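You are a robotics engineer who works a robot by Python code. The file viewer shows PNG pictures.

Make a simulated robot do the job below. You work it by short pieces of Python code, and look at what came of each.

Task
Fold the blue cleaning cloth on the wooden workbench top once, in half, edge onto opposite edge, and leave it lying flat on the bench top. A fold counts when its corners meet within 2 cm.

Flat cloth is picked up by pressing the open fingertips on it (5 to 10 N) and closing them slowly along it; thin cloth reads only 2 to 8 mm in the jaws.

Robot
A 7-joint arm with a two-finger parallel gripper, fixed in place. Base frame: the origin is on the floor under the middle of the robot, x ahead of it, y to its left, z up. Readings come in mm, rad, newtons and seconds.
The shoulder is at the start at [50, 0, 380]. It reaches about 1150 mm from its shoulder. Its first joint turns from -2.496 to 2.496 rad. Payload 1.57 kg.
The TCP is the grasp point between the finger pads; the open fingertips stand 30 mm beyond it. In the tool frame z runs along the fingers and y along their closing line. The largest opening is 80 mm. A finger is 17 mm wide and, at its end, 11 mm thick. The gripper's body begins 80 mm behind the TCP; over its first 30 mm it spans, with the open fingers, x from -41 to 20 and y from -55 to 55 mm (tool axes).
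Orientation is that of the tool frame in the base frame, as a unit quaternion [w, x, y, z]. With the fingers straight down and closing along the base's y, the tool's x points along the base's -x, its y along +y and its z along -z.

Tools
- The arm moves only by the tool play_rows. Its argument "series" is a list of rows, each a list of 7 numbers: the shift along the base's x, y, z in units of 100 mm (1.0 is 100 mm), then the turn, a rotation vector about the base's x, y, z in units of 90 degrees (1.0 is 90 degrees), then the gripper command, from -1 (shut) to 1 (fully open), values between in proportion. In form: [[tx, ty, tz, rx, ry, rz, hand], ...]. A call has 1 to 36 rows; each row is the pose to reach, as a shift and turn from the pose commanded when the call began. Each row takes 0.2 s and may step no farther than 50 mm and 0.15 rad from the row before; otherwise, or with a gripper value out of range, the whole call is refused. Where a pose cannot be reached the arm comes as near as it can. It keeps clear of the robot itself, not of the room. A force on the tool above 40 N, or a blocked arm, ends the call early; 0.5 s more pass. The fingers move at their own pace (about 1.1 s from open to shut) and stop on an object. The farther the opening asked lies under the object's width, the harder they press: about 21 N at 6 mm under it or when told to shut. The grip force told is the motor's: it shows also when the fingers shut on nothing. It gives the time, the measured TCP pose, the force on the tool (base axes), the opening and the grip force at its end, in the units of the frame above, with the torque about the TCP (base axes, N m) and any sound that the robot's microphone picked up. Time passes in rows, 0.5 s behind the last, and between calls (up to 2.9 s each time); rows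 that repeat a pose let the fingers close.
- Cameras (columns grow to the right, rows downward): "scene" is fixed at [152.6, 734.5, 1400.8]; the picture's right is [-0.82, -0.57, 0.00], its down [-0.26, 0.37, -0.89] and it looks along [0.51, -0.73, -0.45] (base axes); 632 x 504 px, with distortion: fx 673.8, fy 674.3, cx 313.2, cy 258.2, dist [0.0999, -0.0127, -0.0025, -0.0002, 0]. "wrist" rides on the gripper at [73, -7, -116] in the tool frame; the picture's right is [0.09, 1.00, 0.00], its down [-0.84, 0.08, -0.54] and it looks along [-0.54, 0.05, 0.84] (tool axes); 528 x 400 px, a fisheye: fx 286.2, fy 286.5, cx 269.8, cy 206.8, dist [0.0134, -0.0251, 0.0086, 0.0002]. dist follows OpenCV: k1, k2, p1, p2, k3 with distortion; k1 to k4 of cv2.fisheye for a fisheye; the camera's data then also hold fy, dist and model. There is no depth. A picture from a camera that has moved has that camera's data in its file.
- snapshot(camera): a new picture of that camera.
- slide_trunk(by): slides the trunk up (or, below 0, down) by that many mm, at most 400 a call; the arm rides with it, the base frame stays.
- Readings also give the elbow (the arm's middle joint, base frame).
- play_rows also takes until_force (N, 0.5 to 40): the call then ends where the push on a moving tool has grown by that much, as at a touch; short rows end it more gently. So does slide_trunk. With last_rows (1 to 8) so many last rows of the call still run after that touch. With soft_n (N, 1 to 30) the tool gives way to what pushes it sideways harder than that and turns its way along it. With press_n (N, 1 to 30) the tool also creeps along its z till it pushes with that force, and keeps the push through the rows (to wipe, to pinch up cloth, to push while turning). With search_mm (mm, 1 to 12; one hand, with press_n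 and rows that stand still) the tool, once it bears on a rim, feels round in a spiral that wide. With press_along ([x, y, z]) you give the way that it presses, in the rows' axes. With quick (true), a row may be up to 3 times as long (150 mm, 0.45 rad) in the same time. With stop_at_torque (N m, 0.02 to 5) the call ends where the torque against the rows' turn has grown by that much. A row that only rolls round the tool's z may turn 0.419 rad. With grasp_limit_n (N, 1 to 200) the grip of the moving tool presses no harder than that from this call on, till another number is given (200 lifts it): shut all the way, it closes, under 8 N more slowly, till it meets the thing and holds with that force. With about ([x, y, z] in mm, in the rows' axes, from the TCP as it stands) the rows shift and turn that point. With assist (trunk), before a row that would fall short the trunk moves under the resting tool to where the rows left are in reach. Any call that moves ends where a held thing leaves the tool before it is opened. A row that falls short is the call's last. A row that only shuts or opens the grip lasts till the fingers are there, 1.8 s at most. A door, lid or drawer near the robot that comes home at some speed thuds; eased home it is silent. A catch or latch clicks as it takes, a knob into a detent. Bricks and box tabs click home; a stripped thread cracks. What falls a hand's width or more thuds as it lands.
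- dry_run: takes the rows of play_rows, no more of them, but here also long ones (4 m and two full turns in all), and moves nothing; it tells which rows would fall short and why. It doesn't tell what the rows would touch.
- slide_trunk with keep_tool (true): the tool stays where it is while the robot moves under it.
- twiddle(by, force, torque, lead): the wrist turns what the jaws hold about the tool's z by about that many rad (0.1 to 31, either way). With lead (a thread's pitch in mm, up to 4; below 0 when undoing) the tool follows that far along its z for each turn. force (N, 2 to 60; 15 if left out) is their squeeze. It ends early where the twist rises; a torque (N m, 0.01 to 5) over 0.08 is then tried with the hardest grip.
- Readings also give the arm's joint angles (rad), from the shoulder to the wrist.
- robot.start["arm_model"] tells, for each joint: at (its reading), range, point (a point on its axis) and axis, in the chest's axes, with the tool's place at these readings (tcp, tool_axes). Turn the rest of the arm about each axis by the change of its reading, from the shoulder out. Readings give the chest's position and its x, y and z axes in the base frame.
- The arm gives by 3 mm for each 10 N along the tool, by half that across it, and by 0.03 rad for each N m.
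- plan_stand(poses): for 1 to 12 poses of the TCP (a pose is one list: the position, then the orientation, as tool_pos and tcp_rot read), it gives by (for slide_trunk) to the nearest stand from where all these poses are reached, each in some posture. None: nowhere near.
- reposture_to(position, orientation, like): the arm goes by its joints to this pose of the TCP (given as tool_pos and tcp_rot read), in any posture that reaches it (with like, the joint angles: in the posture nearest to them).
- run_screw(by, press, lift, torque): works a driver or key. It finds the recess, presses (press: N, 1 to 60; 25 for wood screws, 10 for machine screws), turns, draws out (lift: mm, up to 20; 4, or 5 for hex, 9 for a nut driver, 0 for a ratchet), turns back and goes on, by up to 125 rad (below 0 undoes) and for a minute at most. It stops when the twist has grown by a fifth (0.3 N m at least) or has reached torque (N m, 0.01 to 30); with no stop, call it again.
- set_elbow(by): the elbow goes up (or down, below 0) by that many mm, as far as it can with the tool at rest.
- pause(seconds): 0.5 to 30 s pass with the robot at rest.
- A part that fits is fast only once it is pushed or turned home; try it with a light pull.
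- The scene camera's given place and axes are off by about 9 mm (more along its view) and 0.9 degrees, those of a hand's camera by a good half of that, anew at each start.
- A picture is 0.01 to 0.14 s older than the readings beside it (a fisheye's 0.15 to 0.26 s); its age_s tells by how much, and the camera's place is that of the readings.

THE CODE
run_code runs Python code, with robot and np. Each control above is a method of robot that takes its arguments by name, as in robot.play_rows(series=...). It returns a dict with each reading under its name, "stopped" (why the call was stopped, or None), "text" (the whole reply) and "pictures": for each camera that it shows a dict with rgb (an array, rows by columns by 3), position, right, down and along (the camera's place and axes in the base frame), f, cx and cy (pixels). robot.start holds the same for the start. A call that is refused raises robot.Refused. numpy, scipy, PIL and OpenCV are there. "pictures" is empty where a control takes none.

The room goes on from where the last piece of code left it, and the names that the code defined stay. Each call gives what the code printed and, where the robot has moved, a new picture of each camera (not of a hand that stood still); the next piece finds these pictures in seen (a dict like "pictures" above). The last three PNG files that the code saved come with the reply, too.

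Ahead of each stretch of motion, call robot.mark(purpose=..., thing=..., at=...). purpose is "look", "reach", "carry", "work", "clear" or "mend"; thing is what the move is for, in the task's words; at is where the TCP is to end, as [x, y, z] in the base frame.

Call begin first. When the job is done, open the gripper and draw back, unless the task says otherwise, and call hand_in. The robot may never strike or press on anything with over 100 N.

Request:
begin()

```text
The code runs in /workdir/runs/start0.
t: 0.0
tool_pos: [392.9, -50.9, 737.1]
tcp_rot: [0.0, 0.0, 1.0, -0.001]
contact_force: [-0.6, -0.4, 0.1]
wrist_torque: [0.0, 0.01, 0.02]
finger_gap: 80.0
grip_force: 0.1
joint angles: [0.161, -0.016, -0.005, 0.33, 0.01, 0.623, -0.157]
elbow: [154.8, -13.9, 994.7]
trunk travel left (down, up): [-100.0, 110.0]
chest position: [-0.4, -0.2, 464.9]
chest axes: [[1.0, 0.0, -0.0004], [0.0, 1.0, -0.0008], [0.0004, 0.0008, 1.0]]
at 0 s; pictures: scene, wrist
```

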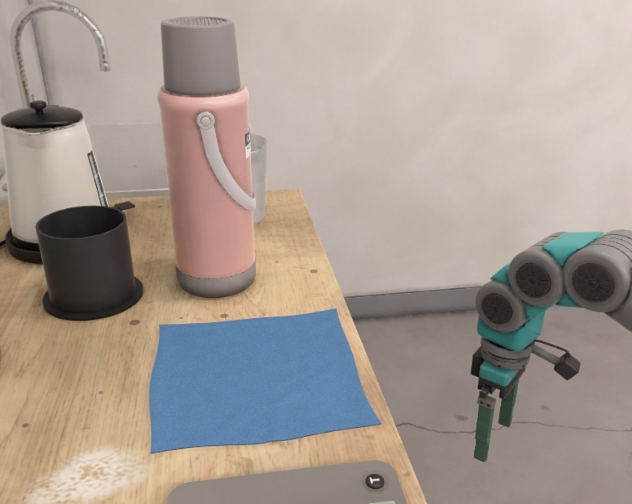

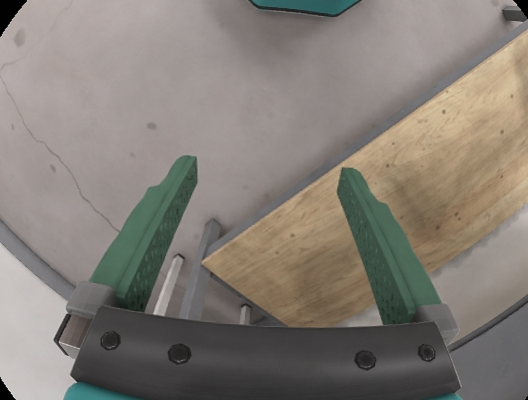

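```python
import pprint
s=robot.start
for k,v in s.items():
    if k!='pictures': print(k, v)
for c,p in s['pictures'].items():
    print(c,{k:v for k,v in p.items() if k!='rgb'})
from PIL import Image
im=Image.fromarray(s['pictures']['scene']['rgb']); im.resize((1264*1,1008*1),Image.LANCZOS).save('scene0.png')
im.crop((130,280,430,504)).resize((1200,896),Image.LANCZOS).save('crop0.png')
```

```text
stopped None
text t: 0.0
tool_pos: [392.9, -50.9, 737.1]
tcp_rot: [0.0, 0.0, 1.0, -0.001]
contact_force: [-0.6, -0.4, 0.1]
wrist_torque: [0.0, 0.01, 0.02]
finger_gap: 80.0
grip_force: 0.1
joint angles: [0.161, -0.016, -0.005, 0.33, 0.01, 0.623, -0.157]
elbow: [154.8, -13.9, 994.7]
trunk travel left (down, up): [-100.0, 110.0]
chest position: [-0.4, -0.2, 464.9]
chest axes: [[1.0, 0.0, -0.0004], [0.0, 1.0, -0.0008], [0.0004, 0.0008, 1.0]]
t 0.0
tool_pos [392.9, -50.9, 737.1]
tcp_rot [0.0, 0.0, 1.0, -0.001]
contact_force [-0.6, -0.4, 0.1]
wrist_torque [0.0, 0.01, 0.02]
finger_gap 80.0
grip_force 0.1
joint angles [0.161, -0.016, -0.005, 0.33, 0.01, 0.623, -0.157]
elbow [154.8, -13.9, 994.7]
trunk travel left (down, up) [-100.0, 110.0]
chest position [-0.4, -0.2, 464.9]
chest axes [[1.0, 0.0, -0.0004], [0.0, 1.0, -0.0008], [0.0004, 0.0008, 1.0]]
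arm_model {'at': [0.16092, -0.01501, -0.00541, 0.32969, 0.01117, 0.62256, -0.15795], 'range': [[-2.46091, 2.46091], [-0.41888, 0.64577], [-0.62832, 0.62832], [-0.29671, 0.64577], [-2.86234, 2.86234], [-0.68068, 0.68068], [-3.00197, 3.00197]], 'point': [[49.8, -0.3, -84.7], [46.5, 0.0, 144.2], [40.1, 1.3, 288.0], [155.7, -15.1, 530.0], [223.6, -25.9, 551.1], [392.1, -52.7, 488.1], [392.1, -52.7, 428.1]], 'axis': [[0.0004, 0.0008, -1.0], [0.4805, 2.9613, 0.0026], [1.9721, -0.3201, 0.0908], [0.6426, 3.9478, -0.0392], [0.9442, -0.1508, 0.2929], [0.4723, 2.9626, 0.0026], [0.0005, 0.0008, -1.0]], 'slides': [False, False, False, False, False, False, False], 'tcp': [392.2, -52.5, 273.1], 'tool_axes': [[-1.0, 0.0001, -0.0005], [0.0001, 1.0, 0.0008], [0.0005, 0.0008, -1.0]]}
scene {'position': array([ 152.6,  734.5, 1400.8]), 'right': array([-0.819 , -0.5737,  0.    ]), 'down': array([-0.2599,  0.371 , -0.8915]), 'along': array([ 0.5115, -0.7302, -0.453 ]), 'f': 673.8, 'cx': 313.2, 'cy': 258.2, 'fy': 674.3, 'dist': array([ 0.0999, -0.0127, -0.0025, -0.0002,  0.    ]), 'model': 'radial', 'age_s': 0.097}
wrist {'position': array([318.2, -57.7, 854.4]), 'right': array([-0.0913,  0.9959, -0.    ]), 'down': array([0.8375, 0.0768, 0.541 ]), 'along': array([ 0.5388,  0.0494, -0.841 ]), 'f': 286.2, 'cx': 269.8, 'cy': 206.8, 'fy': 286.5, 'dist': array([ 0.0134, -0.0251,  0.0086,  0.0002]), 'model': 'fisheye', 'age_s': 0.192}
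at 0 s; pictures: scene0.png, crop0.png
```

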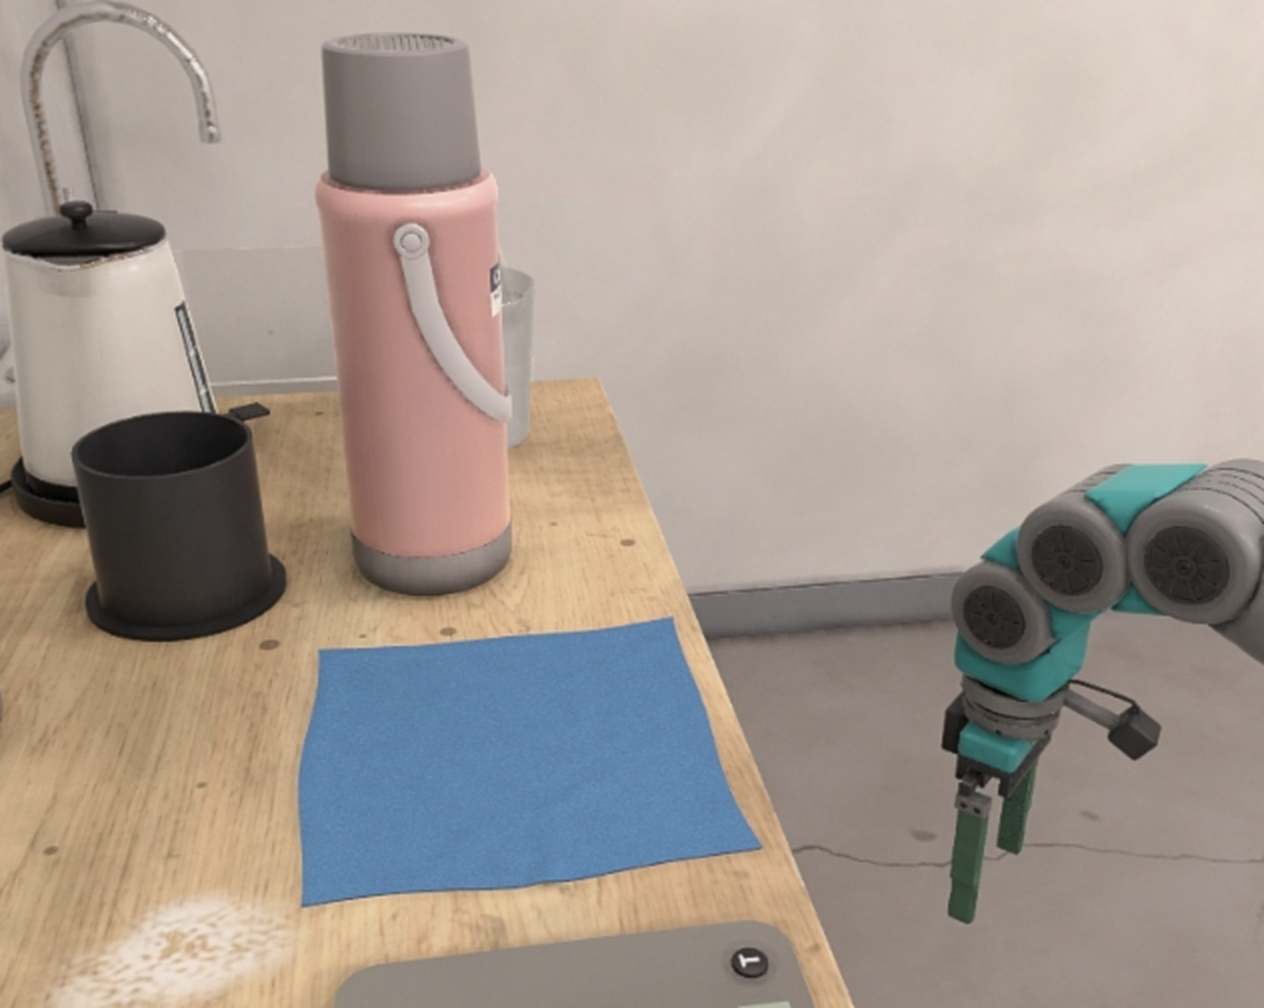

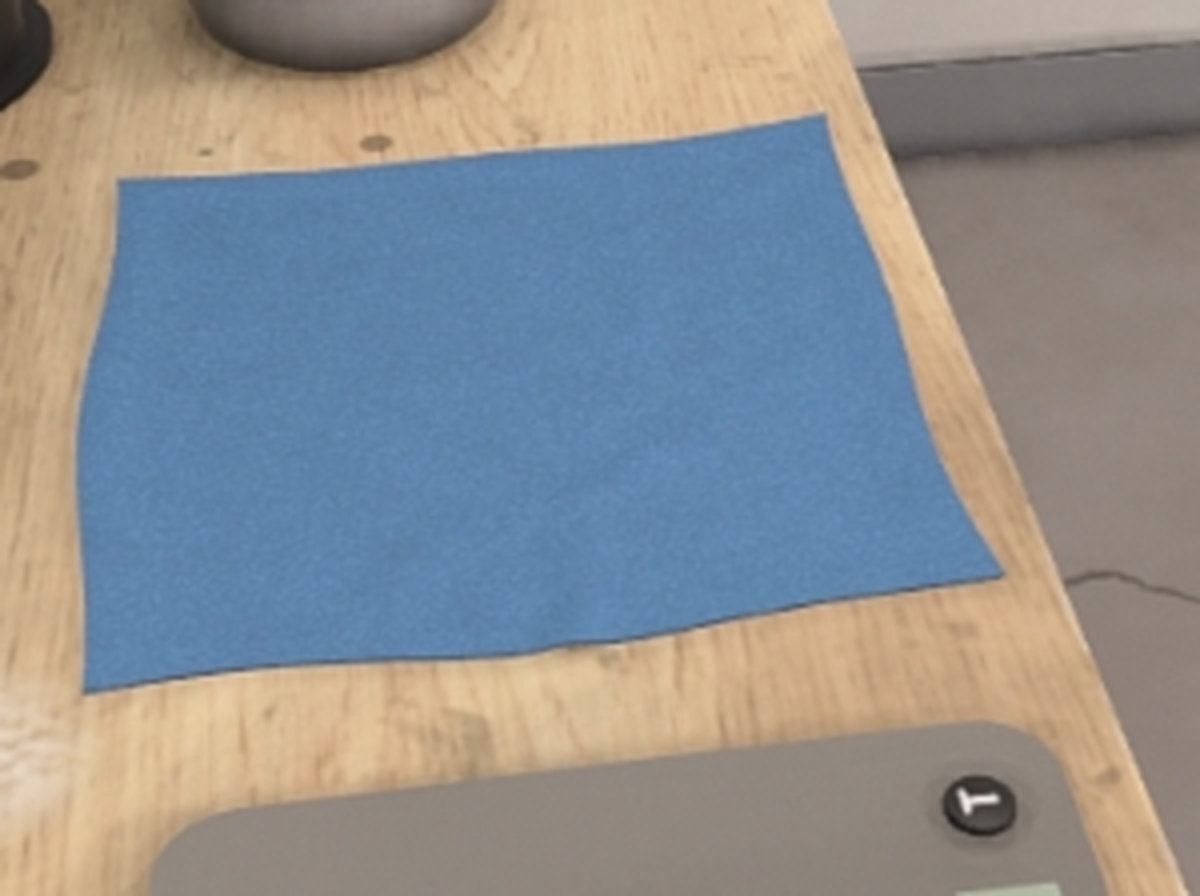

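```python
import cv2
def ray(p,uv):
    uv=np.array(uv,float).reshape(-1,1,2)
    K=np.array([[p['f'],0,p['cx']],[0,p.get('fy',p['f']),p['cy']],[0,0,1]])
    if p['model']=='fisheye':
        k=np.array(p['dist'])
        x=(uv[:,0,0]-p['cx'])/p['f']; y=(uv[:,0,1]-p['cy'])/p['fy']
        rd=np.hypot(x,y); th=rd.copy()
        for i in range(30):
            t2=th*th
            f=th*(1+k[0]*t2+k[1]*t2**2+k[2]*t2**3+k[3]*t2**4)-rd
            df=1+3*k[0]*t2+5*k[1]*t2**2+7*k[2]*t2**3+9*k[3]*t2**4
            th-=f/df
        c=np.stack([np.sin(th)*x/np.maximum(rd,1e-9),np.sin(th)*y/np.maximum(rd,1e-9),np.cos(th)],1)
    else:
        n=cv2.undistortPoints(uv,K,np.array(p['dist'])).reshape(-1,2)
        c=np.c_[n,np.ones(len(n))]
    R=np.array([p['right'],p['down'],p['along']])
    d=c@R
    return d/np.linalg.norm(d,axis=1,keepdims=True)
def hit(p,uv,z):
    d=ray(p,uv); o=np.array(p['position'])
    return o+d*((z-o[2])/d[:,2:3])
def proj(p,P):
    P=np.array(P,float).reshape(-1,3)-np.array(p['position'])
    R=np.array([p['right'],p['down'],p['along']])
    c=P@R.T
    k=np.array(p['dist'])
    if p['model']=='fisheye':
        r=np.hypot(c[:,0],c[:,1]); th=np.arctan2(r,c[:,2]); t2=th*th
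        rd=th*(1+k[0]*t2+k[1]*t2**2+k[2]*t2**3+k[3]*t2**4)
        return np.c_[p['cx']+p['f']*rd*c[:,0]/r, p['cy']+p['fy']*rd*c[:,1]/r]
    K=np.array([[p['f'],0,p['cx']],[0,p.get('fy',p['f']),p['cy']],[0,0,1]])
    return cv2.projectPoints(c,np.zeros(3),np.zeros(3),K,k)[0].reshape(-1,2)
np.set_printoptions(precision=1,suppress=True)
S0=s['pictures']['scene']; W0=s['pictures']['wrist']
cor=np.array([[119,181],[827,114],[1003,574],[84,694]])/4+[130,280]-0.5
print(cor)
for z in (750,800,850,900,950):
    P=hit(S0,cor,z); print(z,P.tolist() and P, np.linalg.norm(P-np.roll(P,-1,0),axis=1))
    print(' edge',hit(S0,[[299,189],[345,297],[425,503]],z))
print(proj(S0,[[392.9,-50.9+45,707],[392.9,-50.9-45,707]]))
for z in (150,200,250,300): print(z,hit(W0,[[203,263],[527,30],[285,325]],z))
Image.fromarray(W0['rgb']).resize((1320,1000),Image.LANCZOS).save('w0.png')
```

```text
[[159.2 324.8]
 [336.2 308. ]
 [380.2 423. ]
 [150.5 453. ]]
750 [[ 961.6   56.3  750. ]
 [ 735.  -171.7  750. ]
 [ 509.4   57.5  750. ]
 [ 734.3  286.3  750. ]] [321.4 321.6 320.8 323.4]
 edge [[1151.9 -626.1  750. ]
 [ 743.5 -215.2  750. ]
 [ 391.9  152.4  750. ]]
800 [[ 899.4  108.4  800. ]
 [ 690.2 -102.   800. ]
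 [ 482.   109.6  800. ]
 [ 689.6  320.8  800. ]] [296.7 296.9 296.2 298.5]
 edge [[1075.1 -521.5  800. ]
 [ 698.1 -142.2  800. ]
 [ 373.5  197.2  800. ]]
850 [[837.3 160.5 850. ]
 [645.5 -32.4 850. ]
 [454.6 161.6 850. ]
 [644.9 355.2 850. ]] [272.  272.2 271.5 273.7]
 edge [[ 998.3 -417.   850. ]
 [ 652.7  -69.3  850. ]
 [ 355.2  241.9  850. ]]
900 [[775.1 212.6 900. ]
 [600.8  37.2 900. ]
 [427.2 213.6 900. ]
 [600.2 389.6 900. ]] [247.3 247.5 246.9 248.9]
 edge [[ 921.6 -312.5  900. ]
 [ 607.3    3.7  900. ]
 [ 336.8  286.6  900. ]]
950 [[713.  264.7 950. ]
 [556.  106.8 950. ]
 [399.7 265.6 950. ]
 [555.5 424.1 950. ]] [222.6 222.8 222.2 224. ]
 edge [[ 844.8 -207.9  950. ]
 [ 561.9   76.6  950. ]
 [ 318.4  331.3  950. ]]
[[472.1 454.3]
 [495.8 420. ]]
150 [[1021.2 -225.9  150. ]
 [  59.   707.5  150. ]
 [1367.   104.4  150. ]]
200 [[ 971.3 -214.   200. ]
 [  77.4  653.1  200. ]
 [1292.6   92.9  200. ]]
250 [[ 921.4 -202.1  250. ]
 [  95.8  598.8  250. ]
 [1218.1   81.4  250. ]]
300 [[ 871.5 -190.1  300. ]
 [ 114.2  544.5  300. ]
 [1143.7   69.9  300. ]]
at 0 s; pictures: w0.png
```

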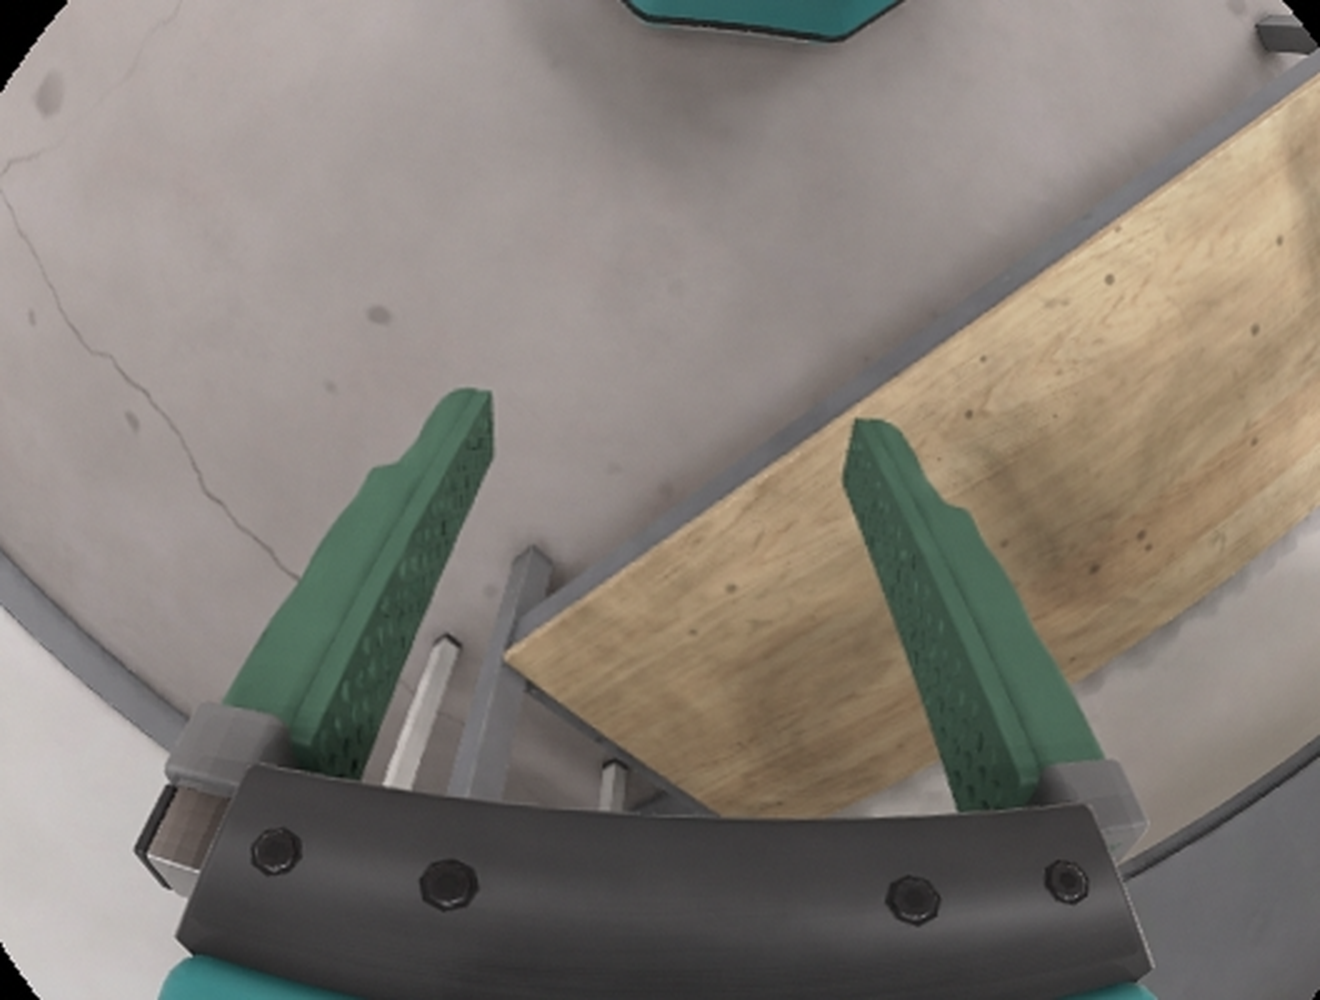

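```python
from scipy.spatial.transform import Rotation as Rot
U=np.array([1,1,0])/2**.5; V=np.array([-1,1,0])/2**.5; Z=np.array([0,0,1.])
def uv(P): P=np.array(P,float).reshape(-1,3); return np.c_[P@U,P@V,P[:,2]]
feet=np.array([[532,546],[515,562],[550,565],[1256,35],[1262,17],[1265,52]])/2.5-0.3
print(uv(hit(W0,feet,0)))
# dark edge lower right (bench frame)
e=np.array([[1125,865],[1220,805],[1319,738]])/2.5
d=ray(W0,e); print('cam',uv(W0['position']),'slope dz/du',d[:,2]/(d@U))
e=np.array([[1130,880],[1220,823],[1319,755]])/2.5
d=ray(W0,e); print('slope dz/du',d[:,2]/(d@U))
for z in (800,850,900,950):
    print(z,'edge',uv(hit(S0,[[299,189],[345,297],[425,503]],z)).tolist(),'\n',uv(hit(S0,cor,z)), '\nthermos',uv(hit(S0,[[176,276],[256,272]],z)))
def quat(R):
    q=Rot.from_matrix(R).as_quat(); return [q[3],q[0],q[1],q[2]]
def Rq(q): return Rot.from_quat([q[1],q[2],q[3],q[0]]).as_matrix()
R0=Rq([0,0,1,0])
def Rtool(yaw,tilt=0):
    # tilt>0: fingers point toward +U
    return Rot.from_rotvec(-V*np.radians(tilt)).as_matrix()@Rot.from_euler('z',yaw,degrees=True).as_matrix()@R0
print(Rtool(45,30)[:,2]*10)
for yaw in (45,-45,135):
  for tilt in (30,0,-30,-45):
    out=[]
    for P in ([550,70,900],[550,70,1020],[650,170,1030],[740,260,900]):
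        r=robot.plan_stand(poses=[P+quat(Rtool(yaw,tilt))]); out.append(r.get('by',r['text']))
    print(yaw,tilt,out)
```

```text
[[ 509.5 -811.7    0. ]
 [ 513.2 -853.5    0. ]
 [ 551.3 -815.7    0. ]
 [ 510.8  508.4    0. ]
 [ 492.9  537.7    0. ]
 [ 539.5  512.     0. ]]
cam [[ 184.2 -265.8  854.4]] slope dz/du [-0.4 -0.4 -0.4]
slope dz/du [-0.4 -0.4 -0.4]
800 edge [[391.4388405298091, -1129.0009508281464, 800.0], [393.0642848144906, -594.2334557072004, 800.0], [403.55035212240784, -124.71428632020135, 800.0]] 
 [[ 712.6 -559.3  800. ]
 [ 415.9 -560.2  800. ]
 [ 418.3 -263.3  800. ]
 [ 714.4 -260.8  800. ]] 
thermos [[ 686.7 -725.   800. ]
 [ 538.7 -715.   800. ]]
850 edge [[411.06563688972744, -1000.7996869466052, 850.0], [412.5558078484533, -510.5368102611573, 850.0], [422.169199781211, -80.09213899225075, 850.0]] 
 [[ 705.5 -478.5  850. ]
 [ 433.5 -479.4  850. ]
 [ 435.7 -207.2  850. ]
 [ 707.2 -204.9  850. ]] 
thermos [[ 681.7 -630.4  850. ]
 [ 546.  -621.3  850. ]]
900 edge [[430.69243324964566, -872.5984230650641, 900.0], [432.04733088241596, -426.8401648151144, 900.0], [440.78804744001417, -35.46999166430025, 900.0]] 
 [[ 698.4 -397.8  900. ]
 [ 451.1 -398.5  900. ]
 [ 453.1 -151.   900. ]
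 [ 699.9 -148.9  900. ]] 
thermos [[ 676.8 -535.9  900. ]
 [ 553.4 -527.5  900. ]]
950 edge [[450.3192296095638, -744.3971591835228, 950.0], [451.5388539163786, -343.14351936907144, 950.0], [459.40689509881724, 9.152155663650193, 950.0]] 
 [[ 691.3 -317.   950. ]
 [ 468.7 -317.6  950. ]
 [ 470.5  -94.9  950. ]
 [ 692.7  -93.   950. ]] 
thermos [[ 671.9 -441.3  950. ]
 [ 560.8 -433.8  950. ]]
[ 3.5  3.5 -8.7]
45 30 [100.0, None, None, None]
45 0 [None, None, None, None]
45 -30 [None, None, None, None]
45 -45 [None, None, None, None]
-45 30 [100.0, None, None, None]
-45 0 [None, None, None, None]
-45 -30 [None, None, None, None]
-45 -45 [None, None, None, None]
135 30 [100.0, None, None, None]
135 0 [None, None, None, None]
135 -30 [None, None, None, None]
135 -45 [None, None, None, None]
at 0 s; pictures: scene, wrist
```

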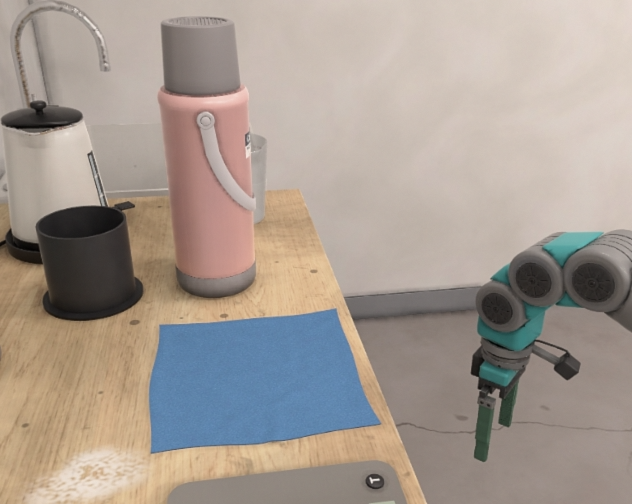

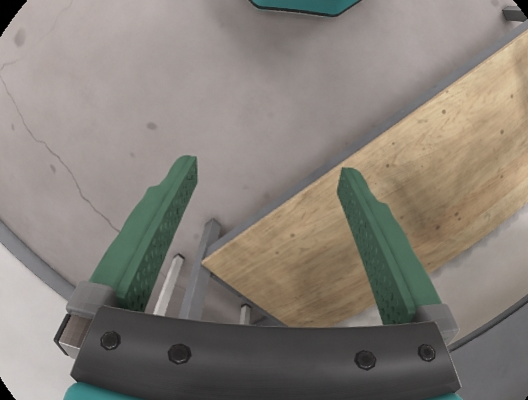

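```python
np.set_printoptions(precision=2,suppress=True)
e=np.array([[1125,865],[1220,805],[1319,738],[1319,850],[1250,990],[1200,990],[1170,995]])/2.5
d=ray(W0,e); print('slope',d[:,2]/(d@U))
r=robot.plan_stand(poses=[[550,70,900]+quat(Rtool(45,0))]); print(r['text'])
def Rrad(P,tilt,yaw=0):
    a=np.degrees(np.arctan2(P[1],P[0]-50))
    return Rot.from_euler('z',a,degrees=True).as_matrix()@Rot.from_euler('y',-tilt,degrees=True).as_matrix()@R0@Rot.from_euler('z',yaw,degrees=True).as_matrix()
for rr in (450,550,650,750,830):
    out=[]
    for z in (830,880,930,1000,1060):
        P=[rr,0,z]; best=None
        for tilt in (0,10,20,30,40,50,60,75):
            if robot.plan_stand(poses=[P+quat(Rrad(P,tilt))]).get('by') is not None: best=tilt;break
        out.append(best)
    print(rr,out)
```

```text
slope [-0.38 -0.38 -0.38 -0.24 -0.13 -0.16 -0.17]
by: None
450 [0, 10, 10, 30, 40]
550 [0, 10, 20, 30, 40]
650 [10, 20, 30, 40, 50]
750 [20, 30, 40, 50, 60]
830 [40, 40, 50, 60, 75]
at 0 s; pictures: scene, wrist
```

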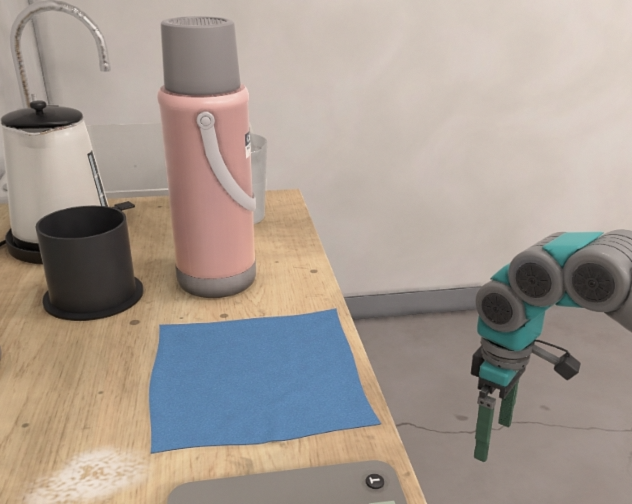

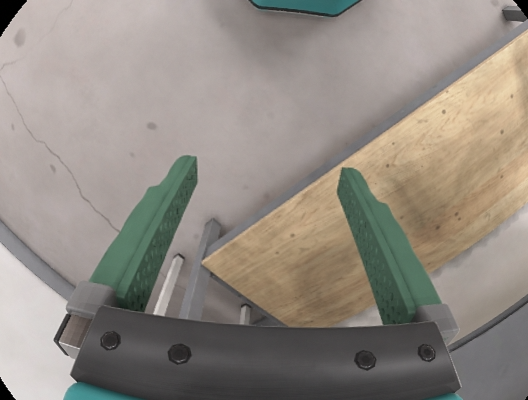

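```python
import time
def P3(u,v,z): return U*u+V*v+Z*z
def RT(lean,yaw=0):  # camera on top, closing along V, fingers lean toward +U
    return Rot.from_euler('z',yaw,degrees=True).as_matrix()@Rtool(-135,lean)
print(RT(45))
for (u,v,z) in [(400,-270,1020),(550,-270,1000),(690,-270,960),(690,-270,920),(575,-270,1040),(450,-270,930)]:
    print((u,v,z),[(l,robot.plan_stand(poses=[list(P3(u,v,z))+quat(RT(l))]).get('by')) for l in (20,30,35,40,45,50,60,75,85)])
```

```text
[[ 0.5   0.71  0.5 ]
 [ 0.5  -0.71  0.5 ]
 [ 0.71  0.   -0.71]]
(400, -270, 1020) [(20, None), (30, 100.0), (35, 100.0), (40, 100.0), (45, 100.0), (50, 100.0), (60, 100.0), (75, 0.0), (85, 0.0)]
(550, -270, 1000) [(20, None), (30, None), (35, 100.0), (40, 100.0), (45, 100.0), (50, 100.0), (60, 100.0), (75, 100.0), (85, 0.0)]
(690, -270, 960) [(20, None), (30, None), (35, None), (40, 100.0), (45, 100.0), (50, 100.0), (60, 100.0), (75, 100.0), (85, 100.0)]
(690, -270, 920) [(20, None), (30, None), (35, 100.0), (40, 100.0), (45, 100.0), (50, 100.0), (60, 100.0), (75, 100.0), (85, 0.0)]
(575, -270, 1040) [(20, None), (30, None), (35, None), (40, None), (45, 100.0), (50, 100.0), (60, 100.0), (75, 100.0), (85, 100.0)]
(450, -270, 930) [(20, 100.0), (30, 100.0), (35, 100.0), (40, 100.0), (45, 100.0), (50, 100.0), (60, 0.0), (75, 0.0), (85, 0.0)]
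at 0 s; pictures: scene, wrist
```

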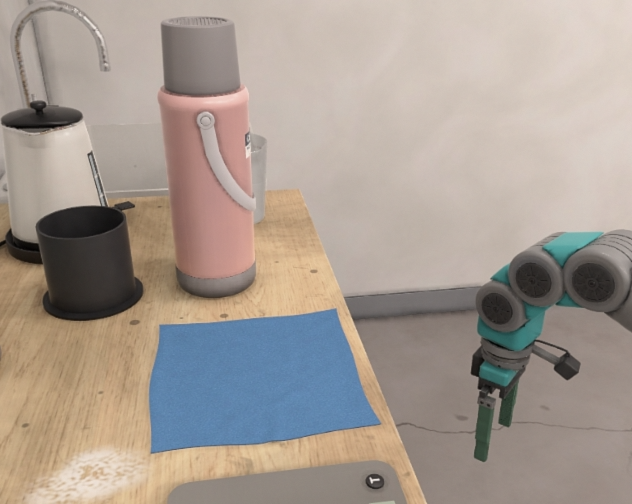

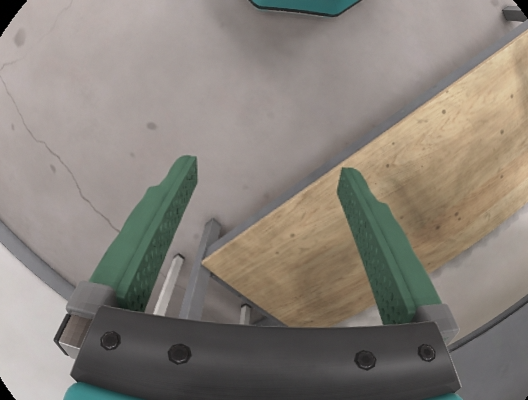

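```python
def hand(gap): return float(np.clip(gap/40-1,-1,1))
def mkrows(p0,Ra,poses):
    rows=[]
    for P,R,g in poses:
        rv=Rot.from_matrix(R@Ra.T).as_rotvec()/(np.pi/2)
        rows.append([*((np.array(P)-p0)/100),*rv,hand(g)])
    return [[float(x) for x in r] for r in rows]
def sm(t): t=np.clip(t,0,1); return t*t*(3-2*t)
def show(r):
    print(r['text']); print('uvz',uv(r['tool_pos']),'stopped',r['stopped'])
def chk(p0,Ra,poses):
    ps=[p0]+[p[0] for p in poses]; Rs=[Ra]+[p[1] for p in poses]
    print('max step',max(np.linalg.norm(np.array(a)-b) for a,b in zip(ps,ps[1:])),max(Rot.from_matrix(a@b.T).magnitude() for a,b in zip(Rs,Rs[1:])))
robot.mark(purpose='reach',thing='blue cleaning cloth',at=[float(x) for x in P3(400,-270,1020)])
r=robot.slide_trunk(by=100); show(r)
p0=np.array(r['tool_pos']); Ra=Rq(r['tcp_rot'])
A=p0; B=P3(260,-300,1010); C=P3(400,-270,1020)
N=24; poses=[]
for i in range(1,N+1):
    t=i/N; e=0.5*t+0.5*sm(t)
    P=(1-e)**2*A+2*e*(1-e)*B+e*e*C
    poses.append((P,Rtool(-135*e,45*(1-(1-e)**1.6)),80-40*e))
chk(p0,Ra,poses)
rows=mkrows(p0,Ra,poses)
print(robot.dry_run(series=rows)['text'])
```

```text
t: 1.8
tool_pos: [393.4, -51.0, 836.6]
tcp_rot: [0.0, 0.0, 1.0, -0.002]
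contact_force: [-0.3, 0.2, 0.0]
wrist_torque: [0.02, -0.01, 0.01]
finger_gap: 80.0
grip_force: 0.1
joint angles: [0.162, -0.014, -0.007, 0.328, 0.012, 0.623, -0.159]
elbow: [155.2, -12.5, 1097.3]
trunk travel left (down, up): [-200.0, 10.0]
chest position: [0.2, 1.9, 563.4]
chest axes: [[1.0, 0.0, -0.0004], [0.0, 1.0, -0.0008], [0.0004, 0.0008, 1.0]]
uvz [[ 242.11 -314.24  836.6 ]] stopped None
max step 13.35252813665588 0.13035033459025555
every row is in reach
at 2 s; pictures: scene, wrist
```

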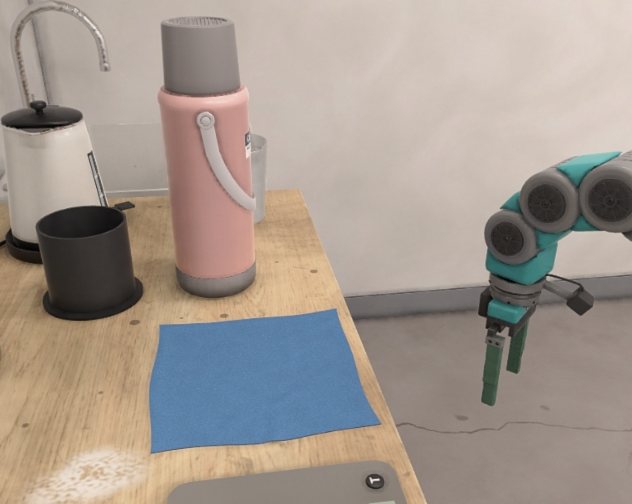

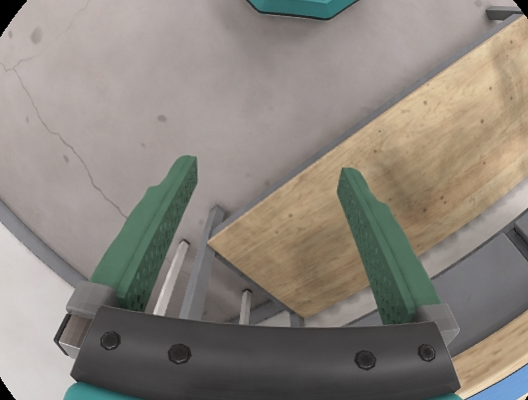

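```python
W1=seen['wrist']; S1=seen['scene']
Image.fromarray(W1['rgb']).crop((428,280,528,400)).resize((800,960),Image.LANCZOS).save('w1.png')
print(uv(W1['position']))
d=ray(W1,[[488,398],[527,364]]); print(d[:,2]/(d@U))
for z in (860,880,900,920):
    print(z,uv(hit(W1,[[488,398],[527,364]],z)),uv(hit(S0,cor[1:3],z)))
```

```text
[[ 184.7  -266.72  951.6 ]]
[-0.14 -0.17]
860 [[ 836.52 -261.3   860.  ]
 [ 717.96 -180.66  860.  ]] [[ 437.03 -463.19  860.  ]
 [ 439.15 -195.95  860.  ]]
880 [[ 694.2  -262.48  880.  ]
 [ 601.52 -199.45  880.  ]] [[ 444.06 -430.84  880.  ]
 [ 446.11 -173.49  880.  ]]
900 [[ 551.88 -263.67  900.  ]
 [ 485.09 -218.24  900.  ]] [[ 451.1  -398.5   900.  ]
 [ 453.07 -151.03  900.  ]]
920 [[ 409.56 -264.85  920.  ]
 [ 368.66 -237.03  920.  ]] [[ 458.13 -366.15  920.  ]
 [ 460.03 -128.56  920.  ]]
at 2 s; pictures: w1.png
```

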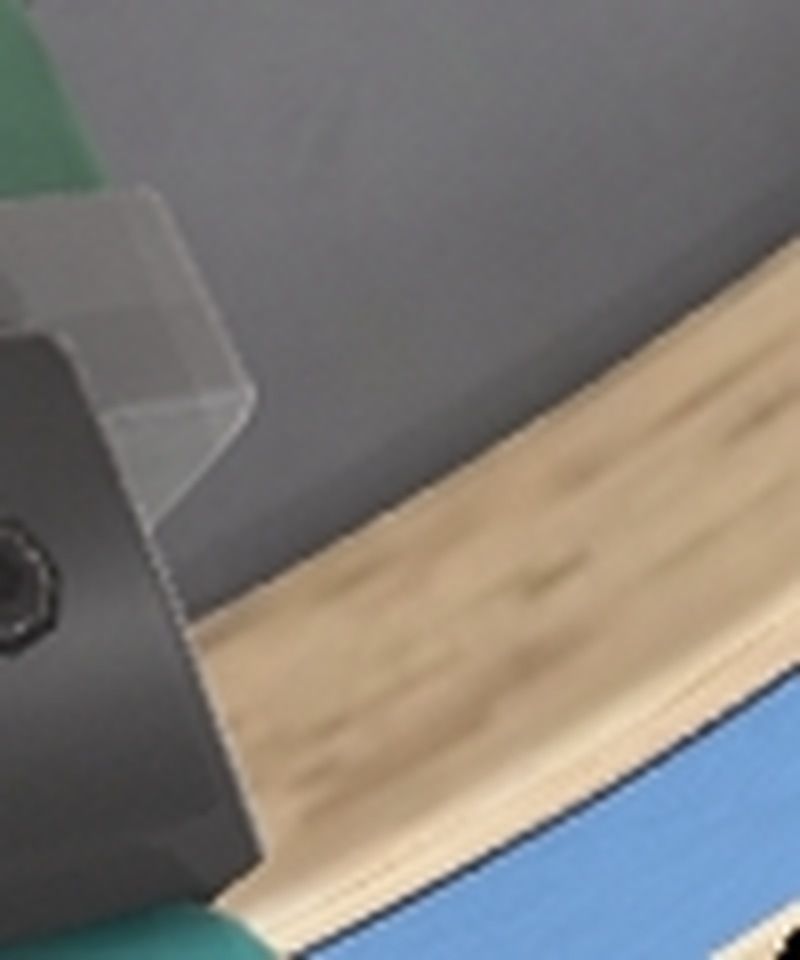

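```python
r=robot.play_rows(series=rows); show(r)
Pc=C.copy(); Rc=poses[-1][1]
```

```text
t: 8.4
tool_pos: [473.4, 90.4, 1021.3]
tcp_rot: [-0.144, 0.855, 0.352, 0.352]
contact_force: [-1.0, 0.2, -0.3]
wrist_torque: [-0.01, -0.03, 0.03]
finger_gap: 39.9
grip_force: 0.1
joint angles: [0.459, -0.026, -0.065, 0.258, 0.873, 0.583, 2.272]
elbow: [127.5, 4.2, 1115.2]
joints allow a turn about the tool's z of: [0.873, -6.283]
trunk travel left (down, up): [-200.0, 10.0]
chest position: [0.2, 2.0, 563.4]
chest axes: [[1.0, 0.0, -0.0003], [0.0, 1.0, -0.001], [0.0003, 0.001, 1.0]]
uvz [[ 398.67 -270.82 1021.3 ]] stopped None
at 8 s; pictures: scene, wrist
```

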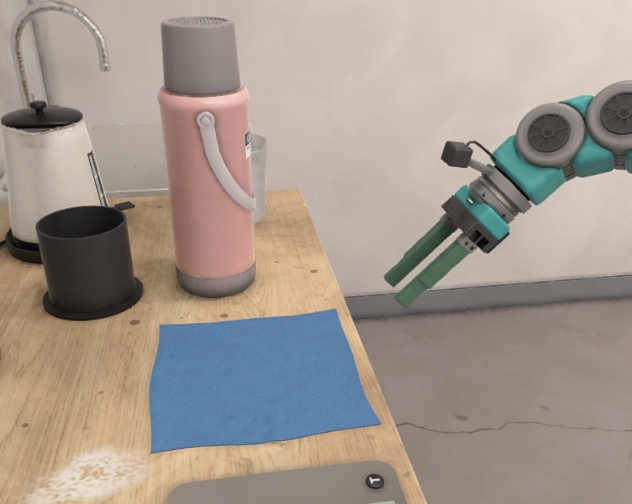

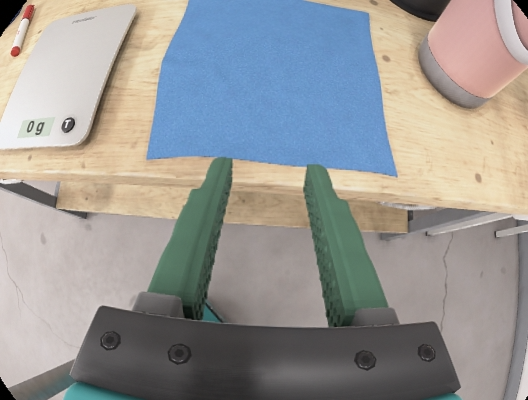

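```python
W2=seen['wrist']; S2=seen['scene']
Image.fromarray(W2['rgb']).crop((120,0,420,220)).resize((1200,880),Image.LANCZOS).save('w2.png')
def bluemask(rgb):
    a=rgb.astype(int); return ((a[...,2]-a[...,0]>35)&(a[...,2]-a[...,1]>12)).astype(np.uint8)
def outline(p,k=4):
    a=cv2.resize(p['rgb'],None,fx=k,fy=k,interpolation=cv2.INTER_CUBIC).astype(int)
    m=((a[...,2]-a[...,0]>10)&(a[...,2]-a[...,1]>8)&(a[...,2]>60)).astype(np.uint8)
    m=cv2.morphologyEx(m,cv2.MORPH_OPEN,np.ones((3,3),np.uint8))
    n,lab,st,_=cv2.connectedComponentsWithStats(m)
    core=(a[...,2]-a[...,0]>50)&(a[...,2]-a[...,1]>20)
    sc=[(core&(lab==i)).sum() if st[i,4]>500 else 0 for i in range(1,n)]
    i=1+int(np.argmax(sc))
    c=max(cv2.findContours((lab==i).astype(np.uint8),cv2.RETR_EXTERNAL,cv2.CHAIN_APPROX_NONE)[0],key=len)[:,0,:]
    return (c+0.5)/k-0.5
def corners(Q):
    out=[]
    for a,b in ((1,1),(1,-1),(-1,-1),(-1,1)):
        out.append(np.argmax(a*Q[:,0]+b*Q[:,1]))
    return out
oS=outline(S2); oW=outline(W2)
iS=corners(uv(hit(S2,oS,903))); iW=corners(uv(hit(W2,oW,903)))
print(oS[iS],oW[iW])
def tri(p,a,q,b):
    d1=ray(p,[a])[0]; d2=ray(q,[b])[0]; o1=np.array(p['position']); o2=np.array(q['position'])
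    t=np.linalg.lstsq(np.c_[d1,-d2],o2-o1,rcond=None)[0]
    return uv([o1+t[0]*d1,o2+t[1]*d2])
for k in range(4): print(tri(S2,oS[iS[k]],W2,oW[iW[k]]))
for z in (890,900,910):
    a=uv(hit(S2,oS[iS],z)); b=uv(hit(W2,oW[iW],z)); print(z,'\n',np.c_[a[:,:2],b[:,:2]], np.linalg.norm(a-np.roll(a,-1,0),axis=1),np.linalg.norm(b-np.roll(b,-1,0),axis=1))
```

```text
[[151.38 452.12]
 [159.88 324.88]
 [334.88 308.62]
 [379.62 422.88]] [[188.38  -0.38]
 [367.88  12.88]
 [396.62 175.62]
 [146.38 158.62]]
[[ 698.52 -145.42  904.11]
 [ 699.42 -146.09  904.99]]
[[ 696.73 -387.54  906.03]
 [ 699.92 -391.15  912.31]]
[[ 454.02 -394.19  901.84]
 [ 462.46 -400.03  908.34]]
[[ 454.52 -148.65  902.39]
 [ 460.34 -151.31  903.36]]
890 
 [[ 700.54 -161.24  719.24 -139.21]
 [ 698.98 -413.43  730.36 -403.08]
 [ 449.91 -413.3   469.46 -410.34]
 [ 450.23 -162.58  465.23 -145.49]] [252.19 249.07 250.72 250.32] [264.1  261.   264.88 254.08]
900 
 [[ 699.11 -150.03  706.01 -143.8 ]
 [ 697.58 -397.28  716.71 -397.73]
 [ 453.38 -397.15  465.64 -404.72]
 [ 453.69 -151.34  461.57 -149.85]] [247.25 244.19 245.81 245.42] [254.16 251.17 254.9  244.51]
910 
 [[ 697.67 -138.82  692.79 -148.4 ]
 [ 696.17 -381.13  703.07 -392.39]
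 [ 456.86 -381.01  461.82 -399.1 ]
 [ 457.16 -140.1   457.91 -154.21]] [242.32 239.32 240.9  240.52] [244.21 241.34 244.93 234.94]
at 8 s; pictures: w2.png
```

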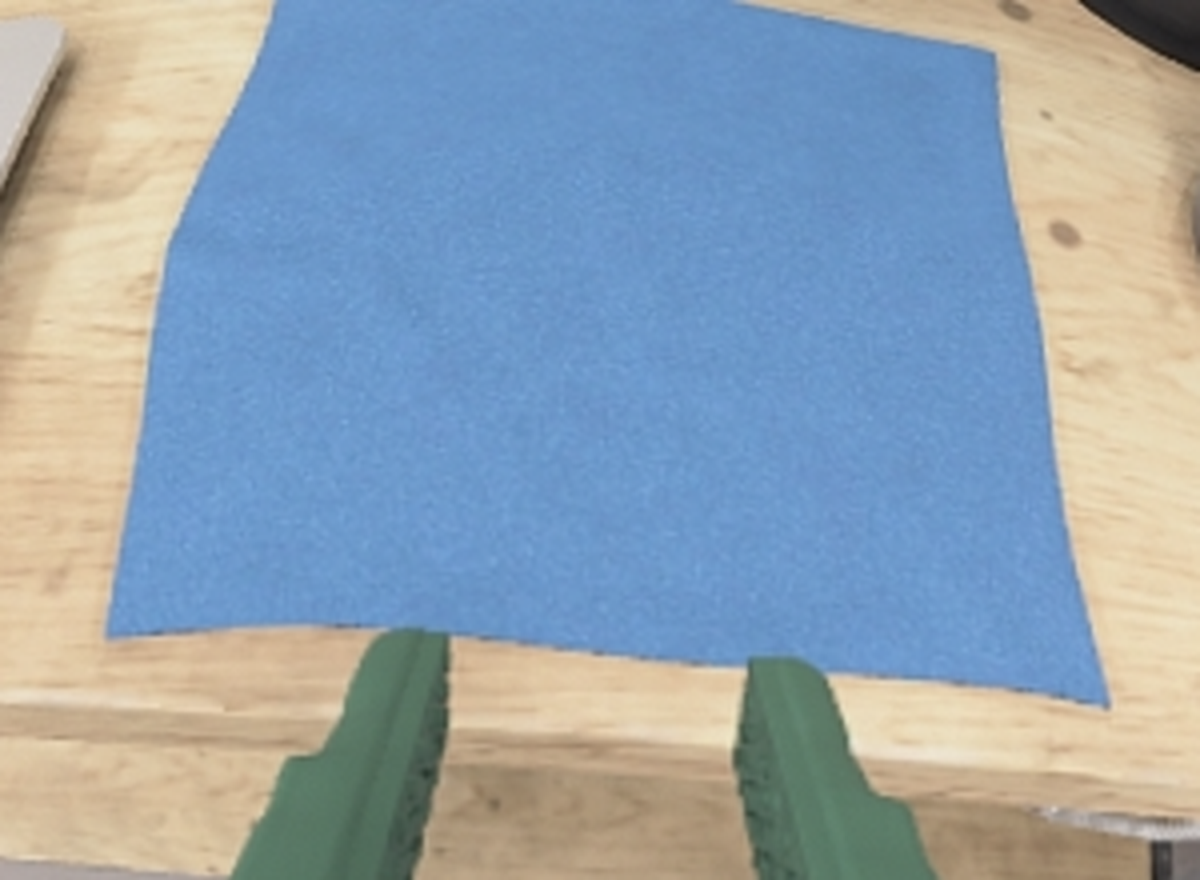

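```python
Q=uv(hit(S2,oS,903))
for vv in (-380,-330,-300,-270,-240,-210,-170):
    m=np.abs(Q[:,1]-vv)<3; print(vv,Q[m,0].max().round(1),Q[m,0].min().round(1))
def bez(pts,e):
    pts=[np.array(p,float) for p in pts]
    while len(pts)>1: pts=[(1-e)*a+e*b for a,b in zip(pts,pts[1:])]
    return pts[0]
N=12; poses=[]
for i in range(1,N+1):
    t=i/N; e=0.3*t+0.7*sm(t)
    poses.append((bez([Pc,P3(620,-270,1005),P3(683,-270,962)],e),RT(45-4*e),40))
chk(Pc,Rc,poses); rows=mkrows(Pc,Rc,poses)
d=robot.dry_run(series=rows); print(d['text'])
if 'every row' in d['text']:
    robot.mark(purpose='reach',thing='blue cleaning cloth',at=[float(x) for x in poses[-1][0]])
    r=robot.play_rows(series=rows); show(r); Pc,Rc=poses[-1][:2]
```

```text
-380 697.8 454.0
-330 699.4 455.4
-300 702.9 454.9
-270 705.4 455.8
-240 705.4 457.8
-210 703.3 459.1
-170 700.0 456.7
max step 36.14799962426884 0.007797420037845134
every row is in reach
t: 11.3
tool_pos: [672.7, 292.9, 962.7]
tcp_rot: [-0.131, 0.865, 0.359, 0.324]
contact_force: [-0.6, 0.0, 0.2]
wrist_torque: [-0.02, -0.01, 0.04]
finger_gap: 39.9
grip_force: 0.1
joint angles: [0.01, 0.269, -0.129, -0.063, 0.546, 0.616, 2.941]
elbow: [390.7, 79.7, 1006.3]
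joints allow a turn about the tool's z of: [0.175, -5.934]
trunk travel left (down, up): [-200.0, 10.0]
chest position: [0.5, 1.6, 565.1]
chest axes: [[1.0, 0.0, -0.0023], [0.0, 1.0, -0.0017], [0.0023, 0.0017, 1.0]]
uvz [[ 682.78 -268.56  962.7 ]] stopped None
at 11 s; pictures: scene, wrist
```

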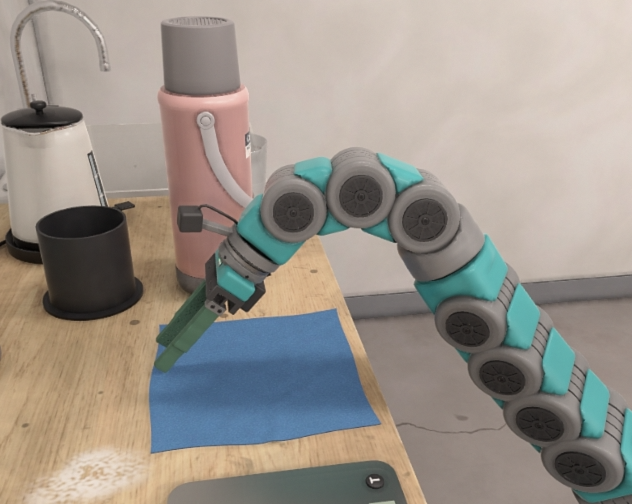

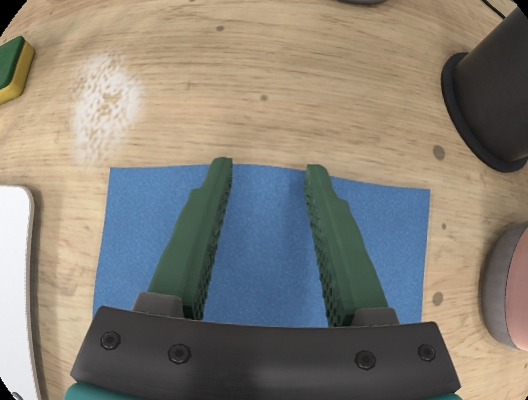

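```python
W3=seen['wrist']; S3=seen['scene']; r3=r
def tips(r,gap=None,x=8.5,z=30,off=0):
    g=r['finger_gap'] if gap is None else gap
    R=Rq(r['tcp_rot']); p=np.array(r['tool_pos'])
    return np.array([p+R@[x,sg*(g/2+off),z] for sg in (-1,1)])
im=cv2.resize(W3['rgb'],None,fx=5,fy=5,interpolation=cv2.INTER_CUBIC)
for x in (8.5,-8.5):
  for off in (0,11):
    q=proj(W3,tips(r,x=x,off=off)); print(x,off,q.ravel())
    for a in q: cv2.circle(im,tuple(int(round(t)) for t in (a+0.5)*5),3,(255,0,0),-1)
Image.fromarray(im[650:1250,900:1850]).save('w3.png')
im=cv2.resize(S3['rgb'],None,fx=8,fy=8,interpolation=cv2.INTER_CUBIC)
for x in (8.5,-8.5):
  for off in (0,11):
    q=proj(S3,tips(r,x=x,off=off)); print(x,off,q.ravel())
    for a in q: cv2.circle(im,tuple(int(round(t)) for t in (a+0.5)*8),3,(255,0,0),-1)
Image.fromarray(im[290*8:390*8,130*8:240*8]).save('s3.png')
o3=outline(W3)
Q=uv(hit(W3,o3,903)); i3=corners(Q); print(Q[i3],o3[i3])
print(tri(W2,oW[iW[1]],W3,o3[i3[1]]))
for vv in (-380,-330,-300,-270,-240,-210,-170):
    m=np.abs(Q[:,1]-vv)<3; print(vv,Q[m,0].max().round(1))
```

```text
8.5 0 [237.78 158.34 308.77 164.45]
8.5 11 [218.27 156.99 327.65 166.38]
-8.5 0 [236.66 185.09 304.29 190.6 ]
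-8.5 11 [218.09 183.7  322.36 192.19]
8.5 0 [142.05 361.59 143.79 341.92]
8.5 11 [141.54 367.33 144.23 336.79]
-8.5 0 [154.7  368.33 155.88 348.55]
-8.5 11 [154.35 374.11 156.18 343.39]
[[ 717.72 -242.13  903.  ]
 [ 716.88 -293.98  903.  ]
 [ 606.99 -317.55  903.  ]
 [ 606.89 -230.02  903.  ]] [[232.38 164.12]
 [304.88 171.38]
 [327.62 327.12]
 [202.62 320.62]]
[[ 681.27 -383.85  925.97]
 [ 712.33 -291.23  918.84]]
Traceback (most recent call last):
  File "code11", line 23, in <module>
    m=np.abs(Q[:,1]-vv)<3; print(vv,Q[m,0].max().round(1))
                                    ~~~~~~~~~~^^
ValueError: zero-size array to reduction operation maximum which has no identity
at 11 s; pictures: w3.png, s3.png
```

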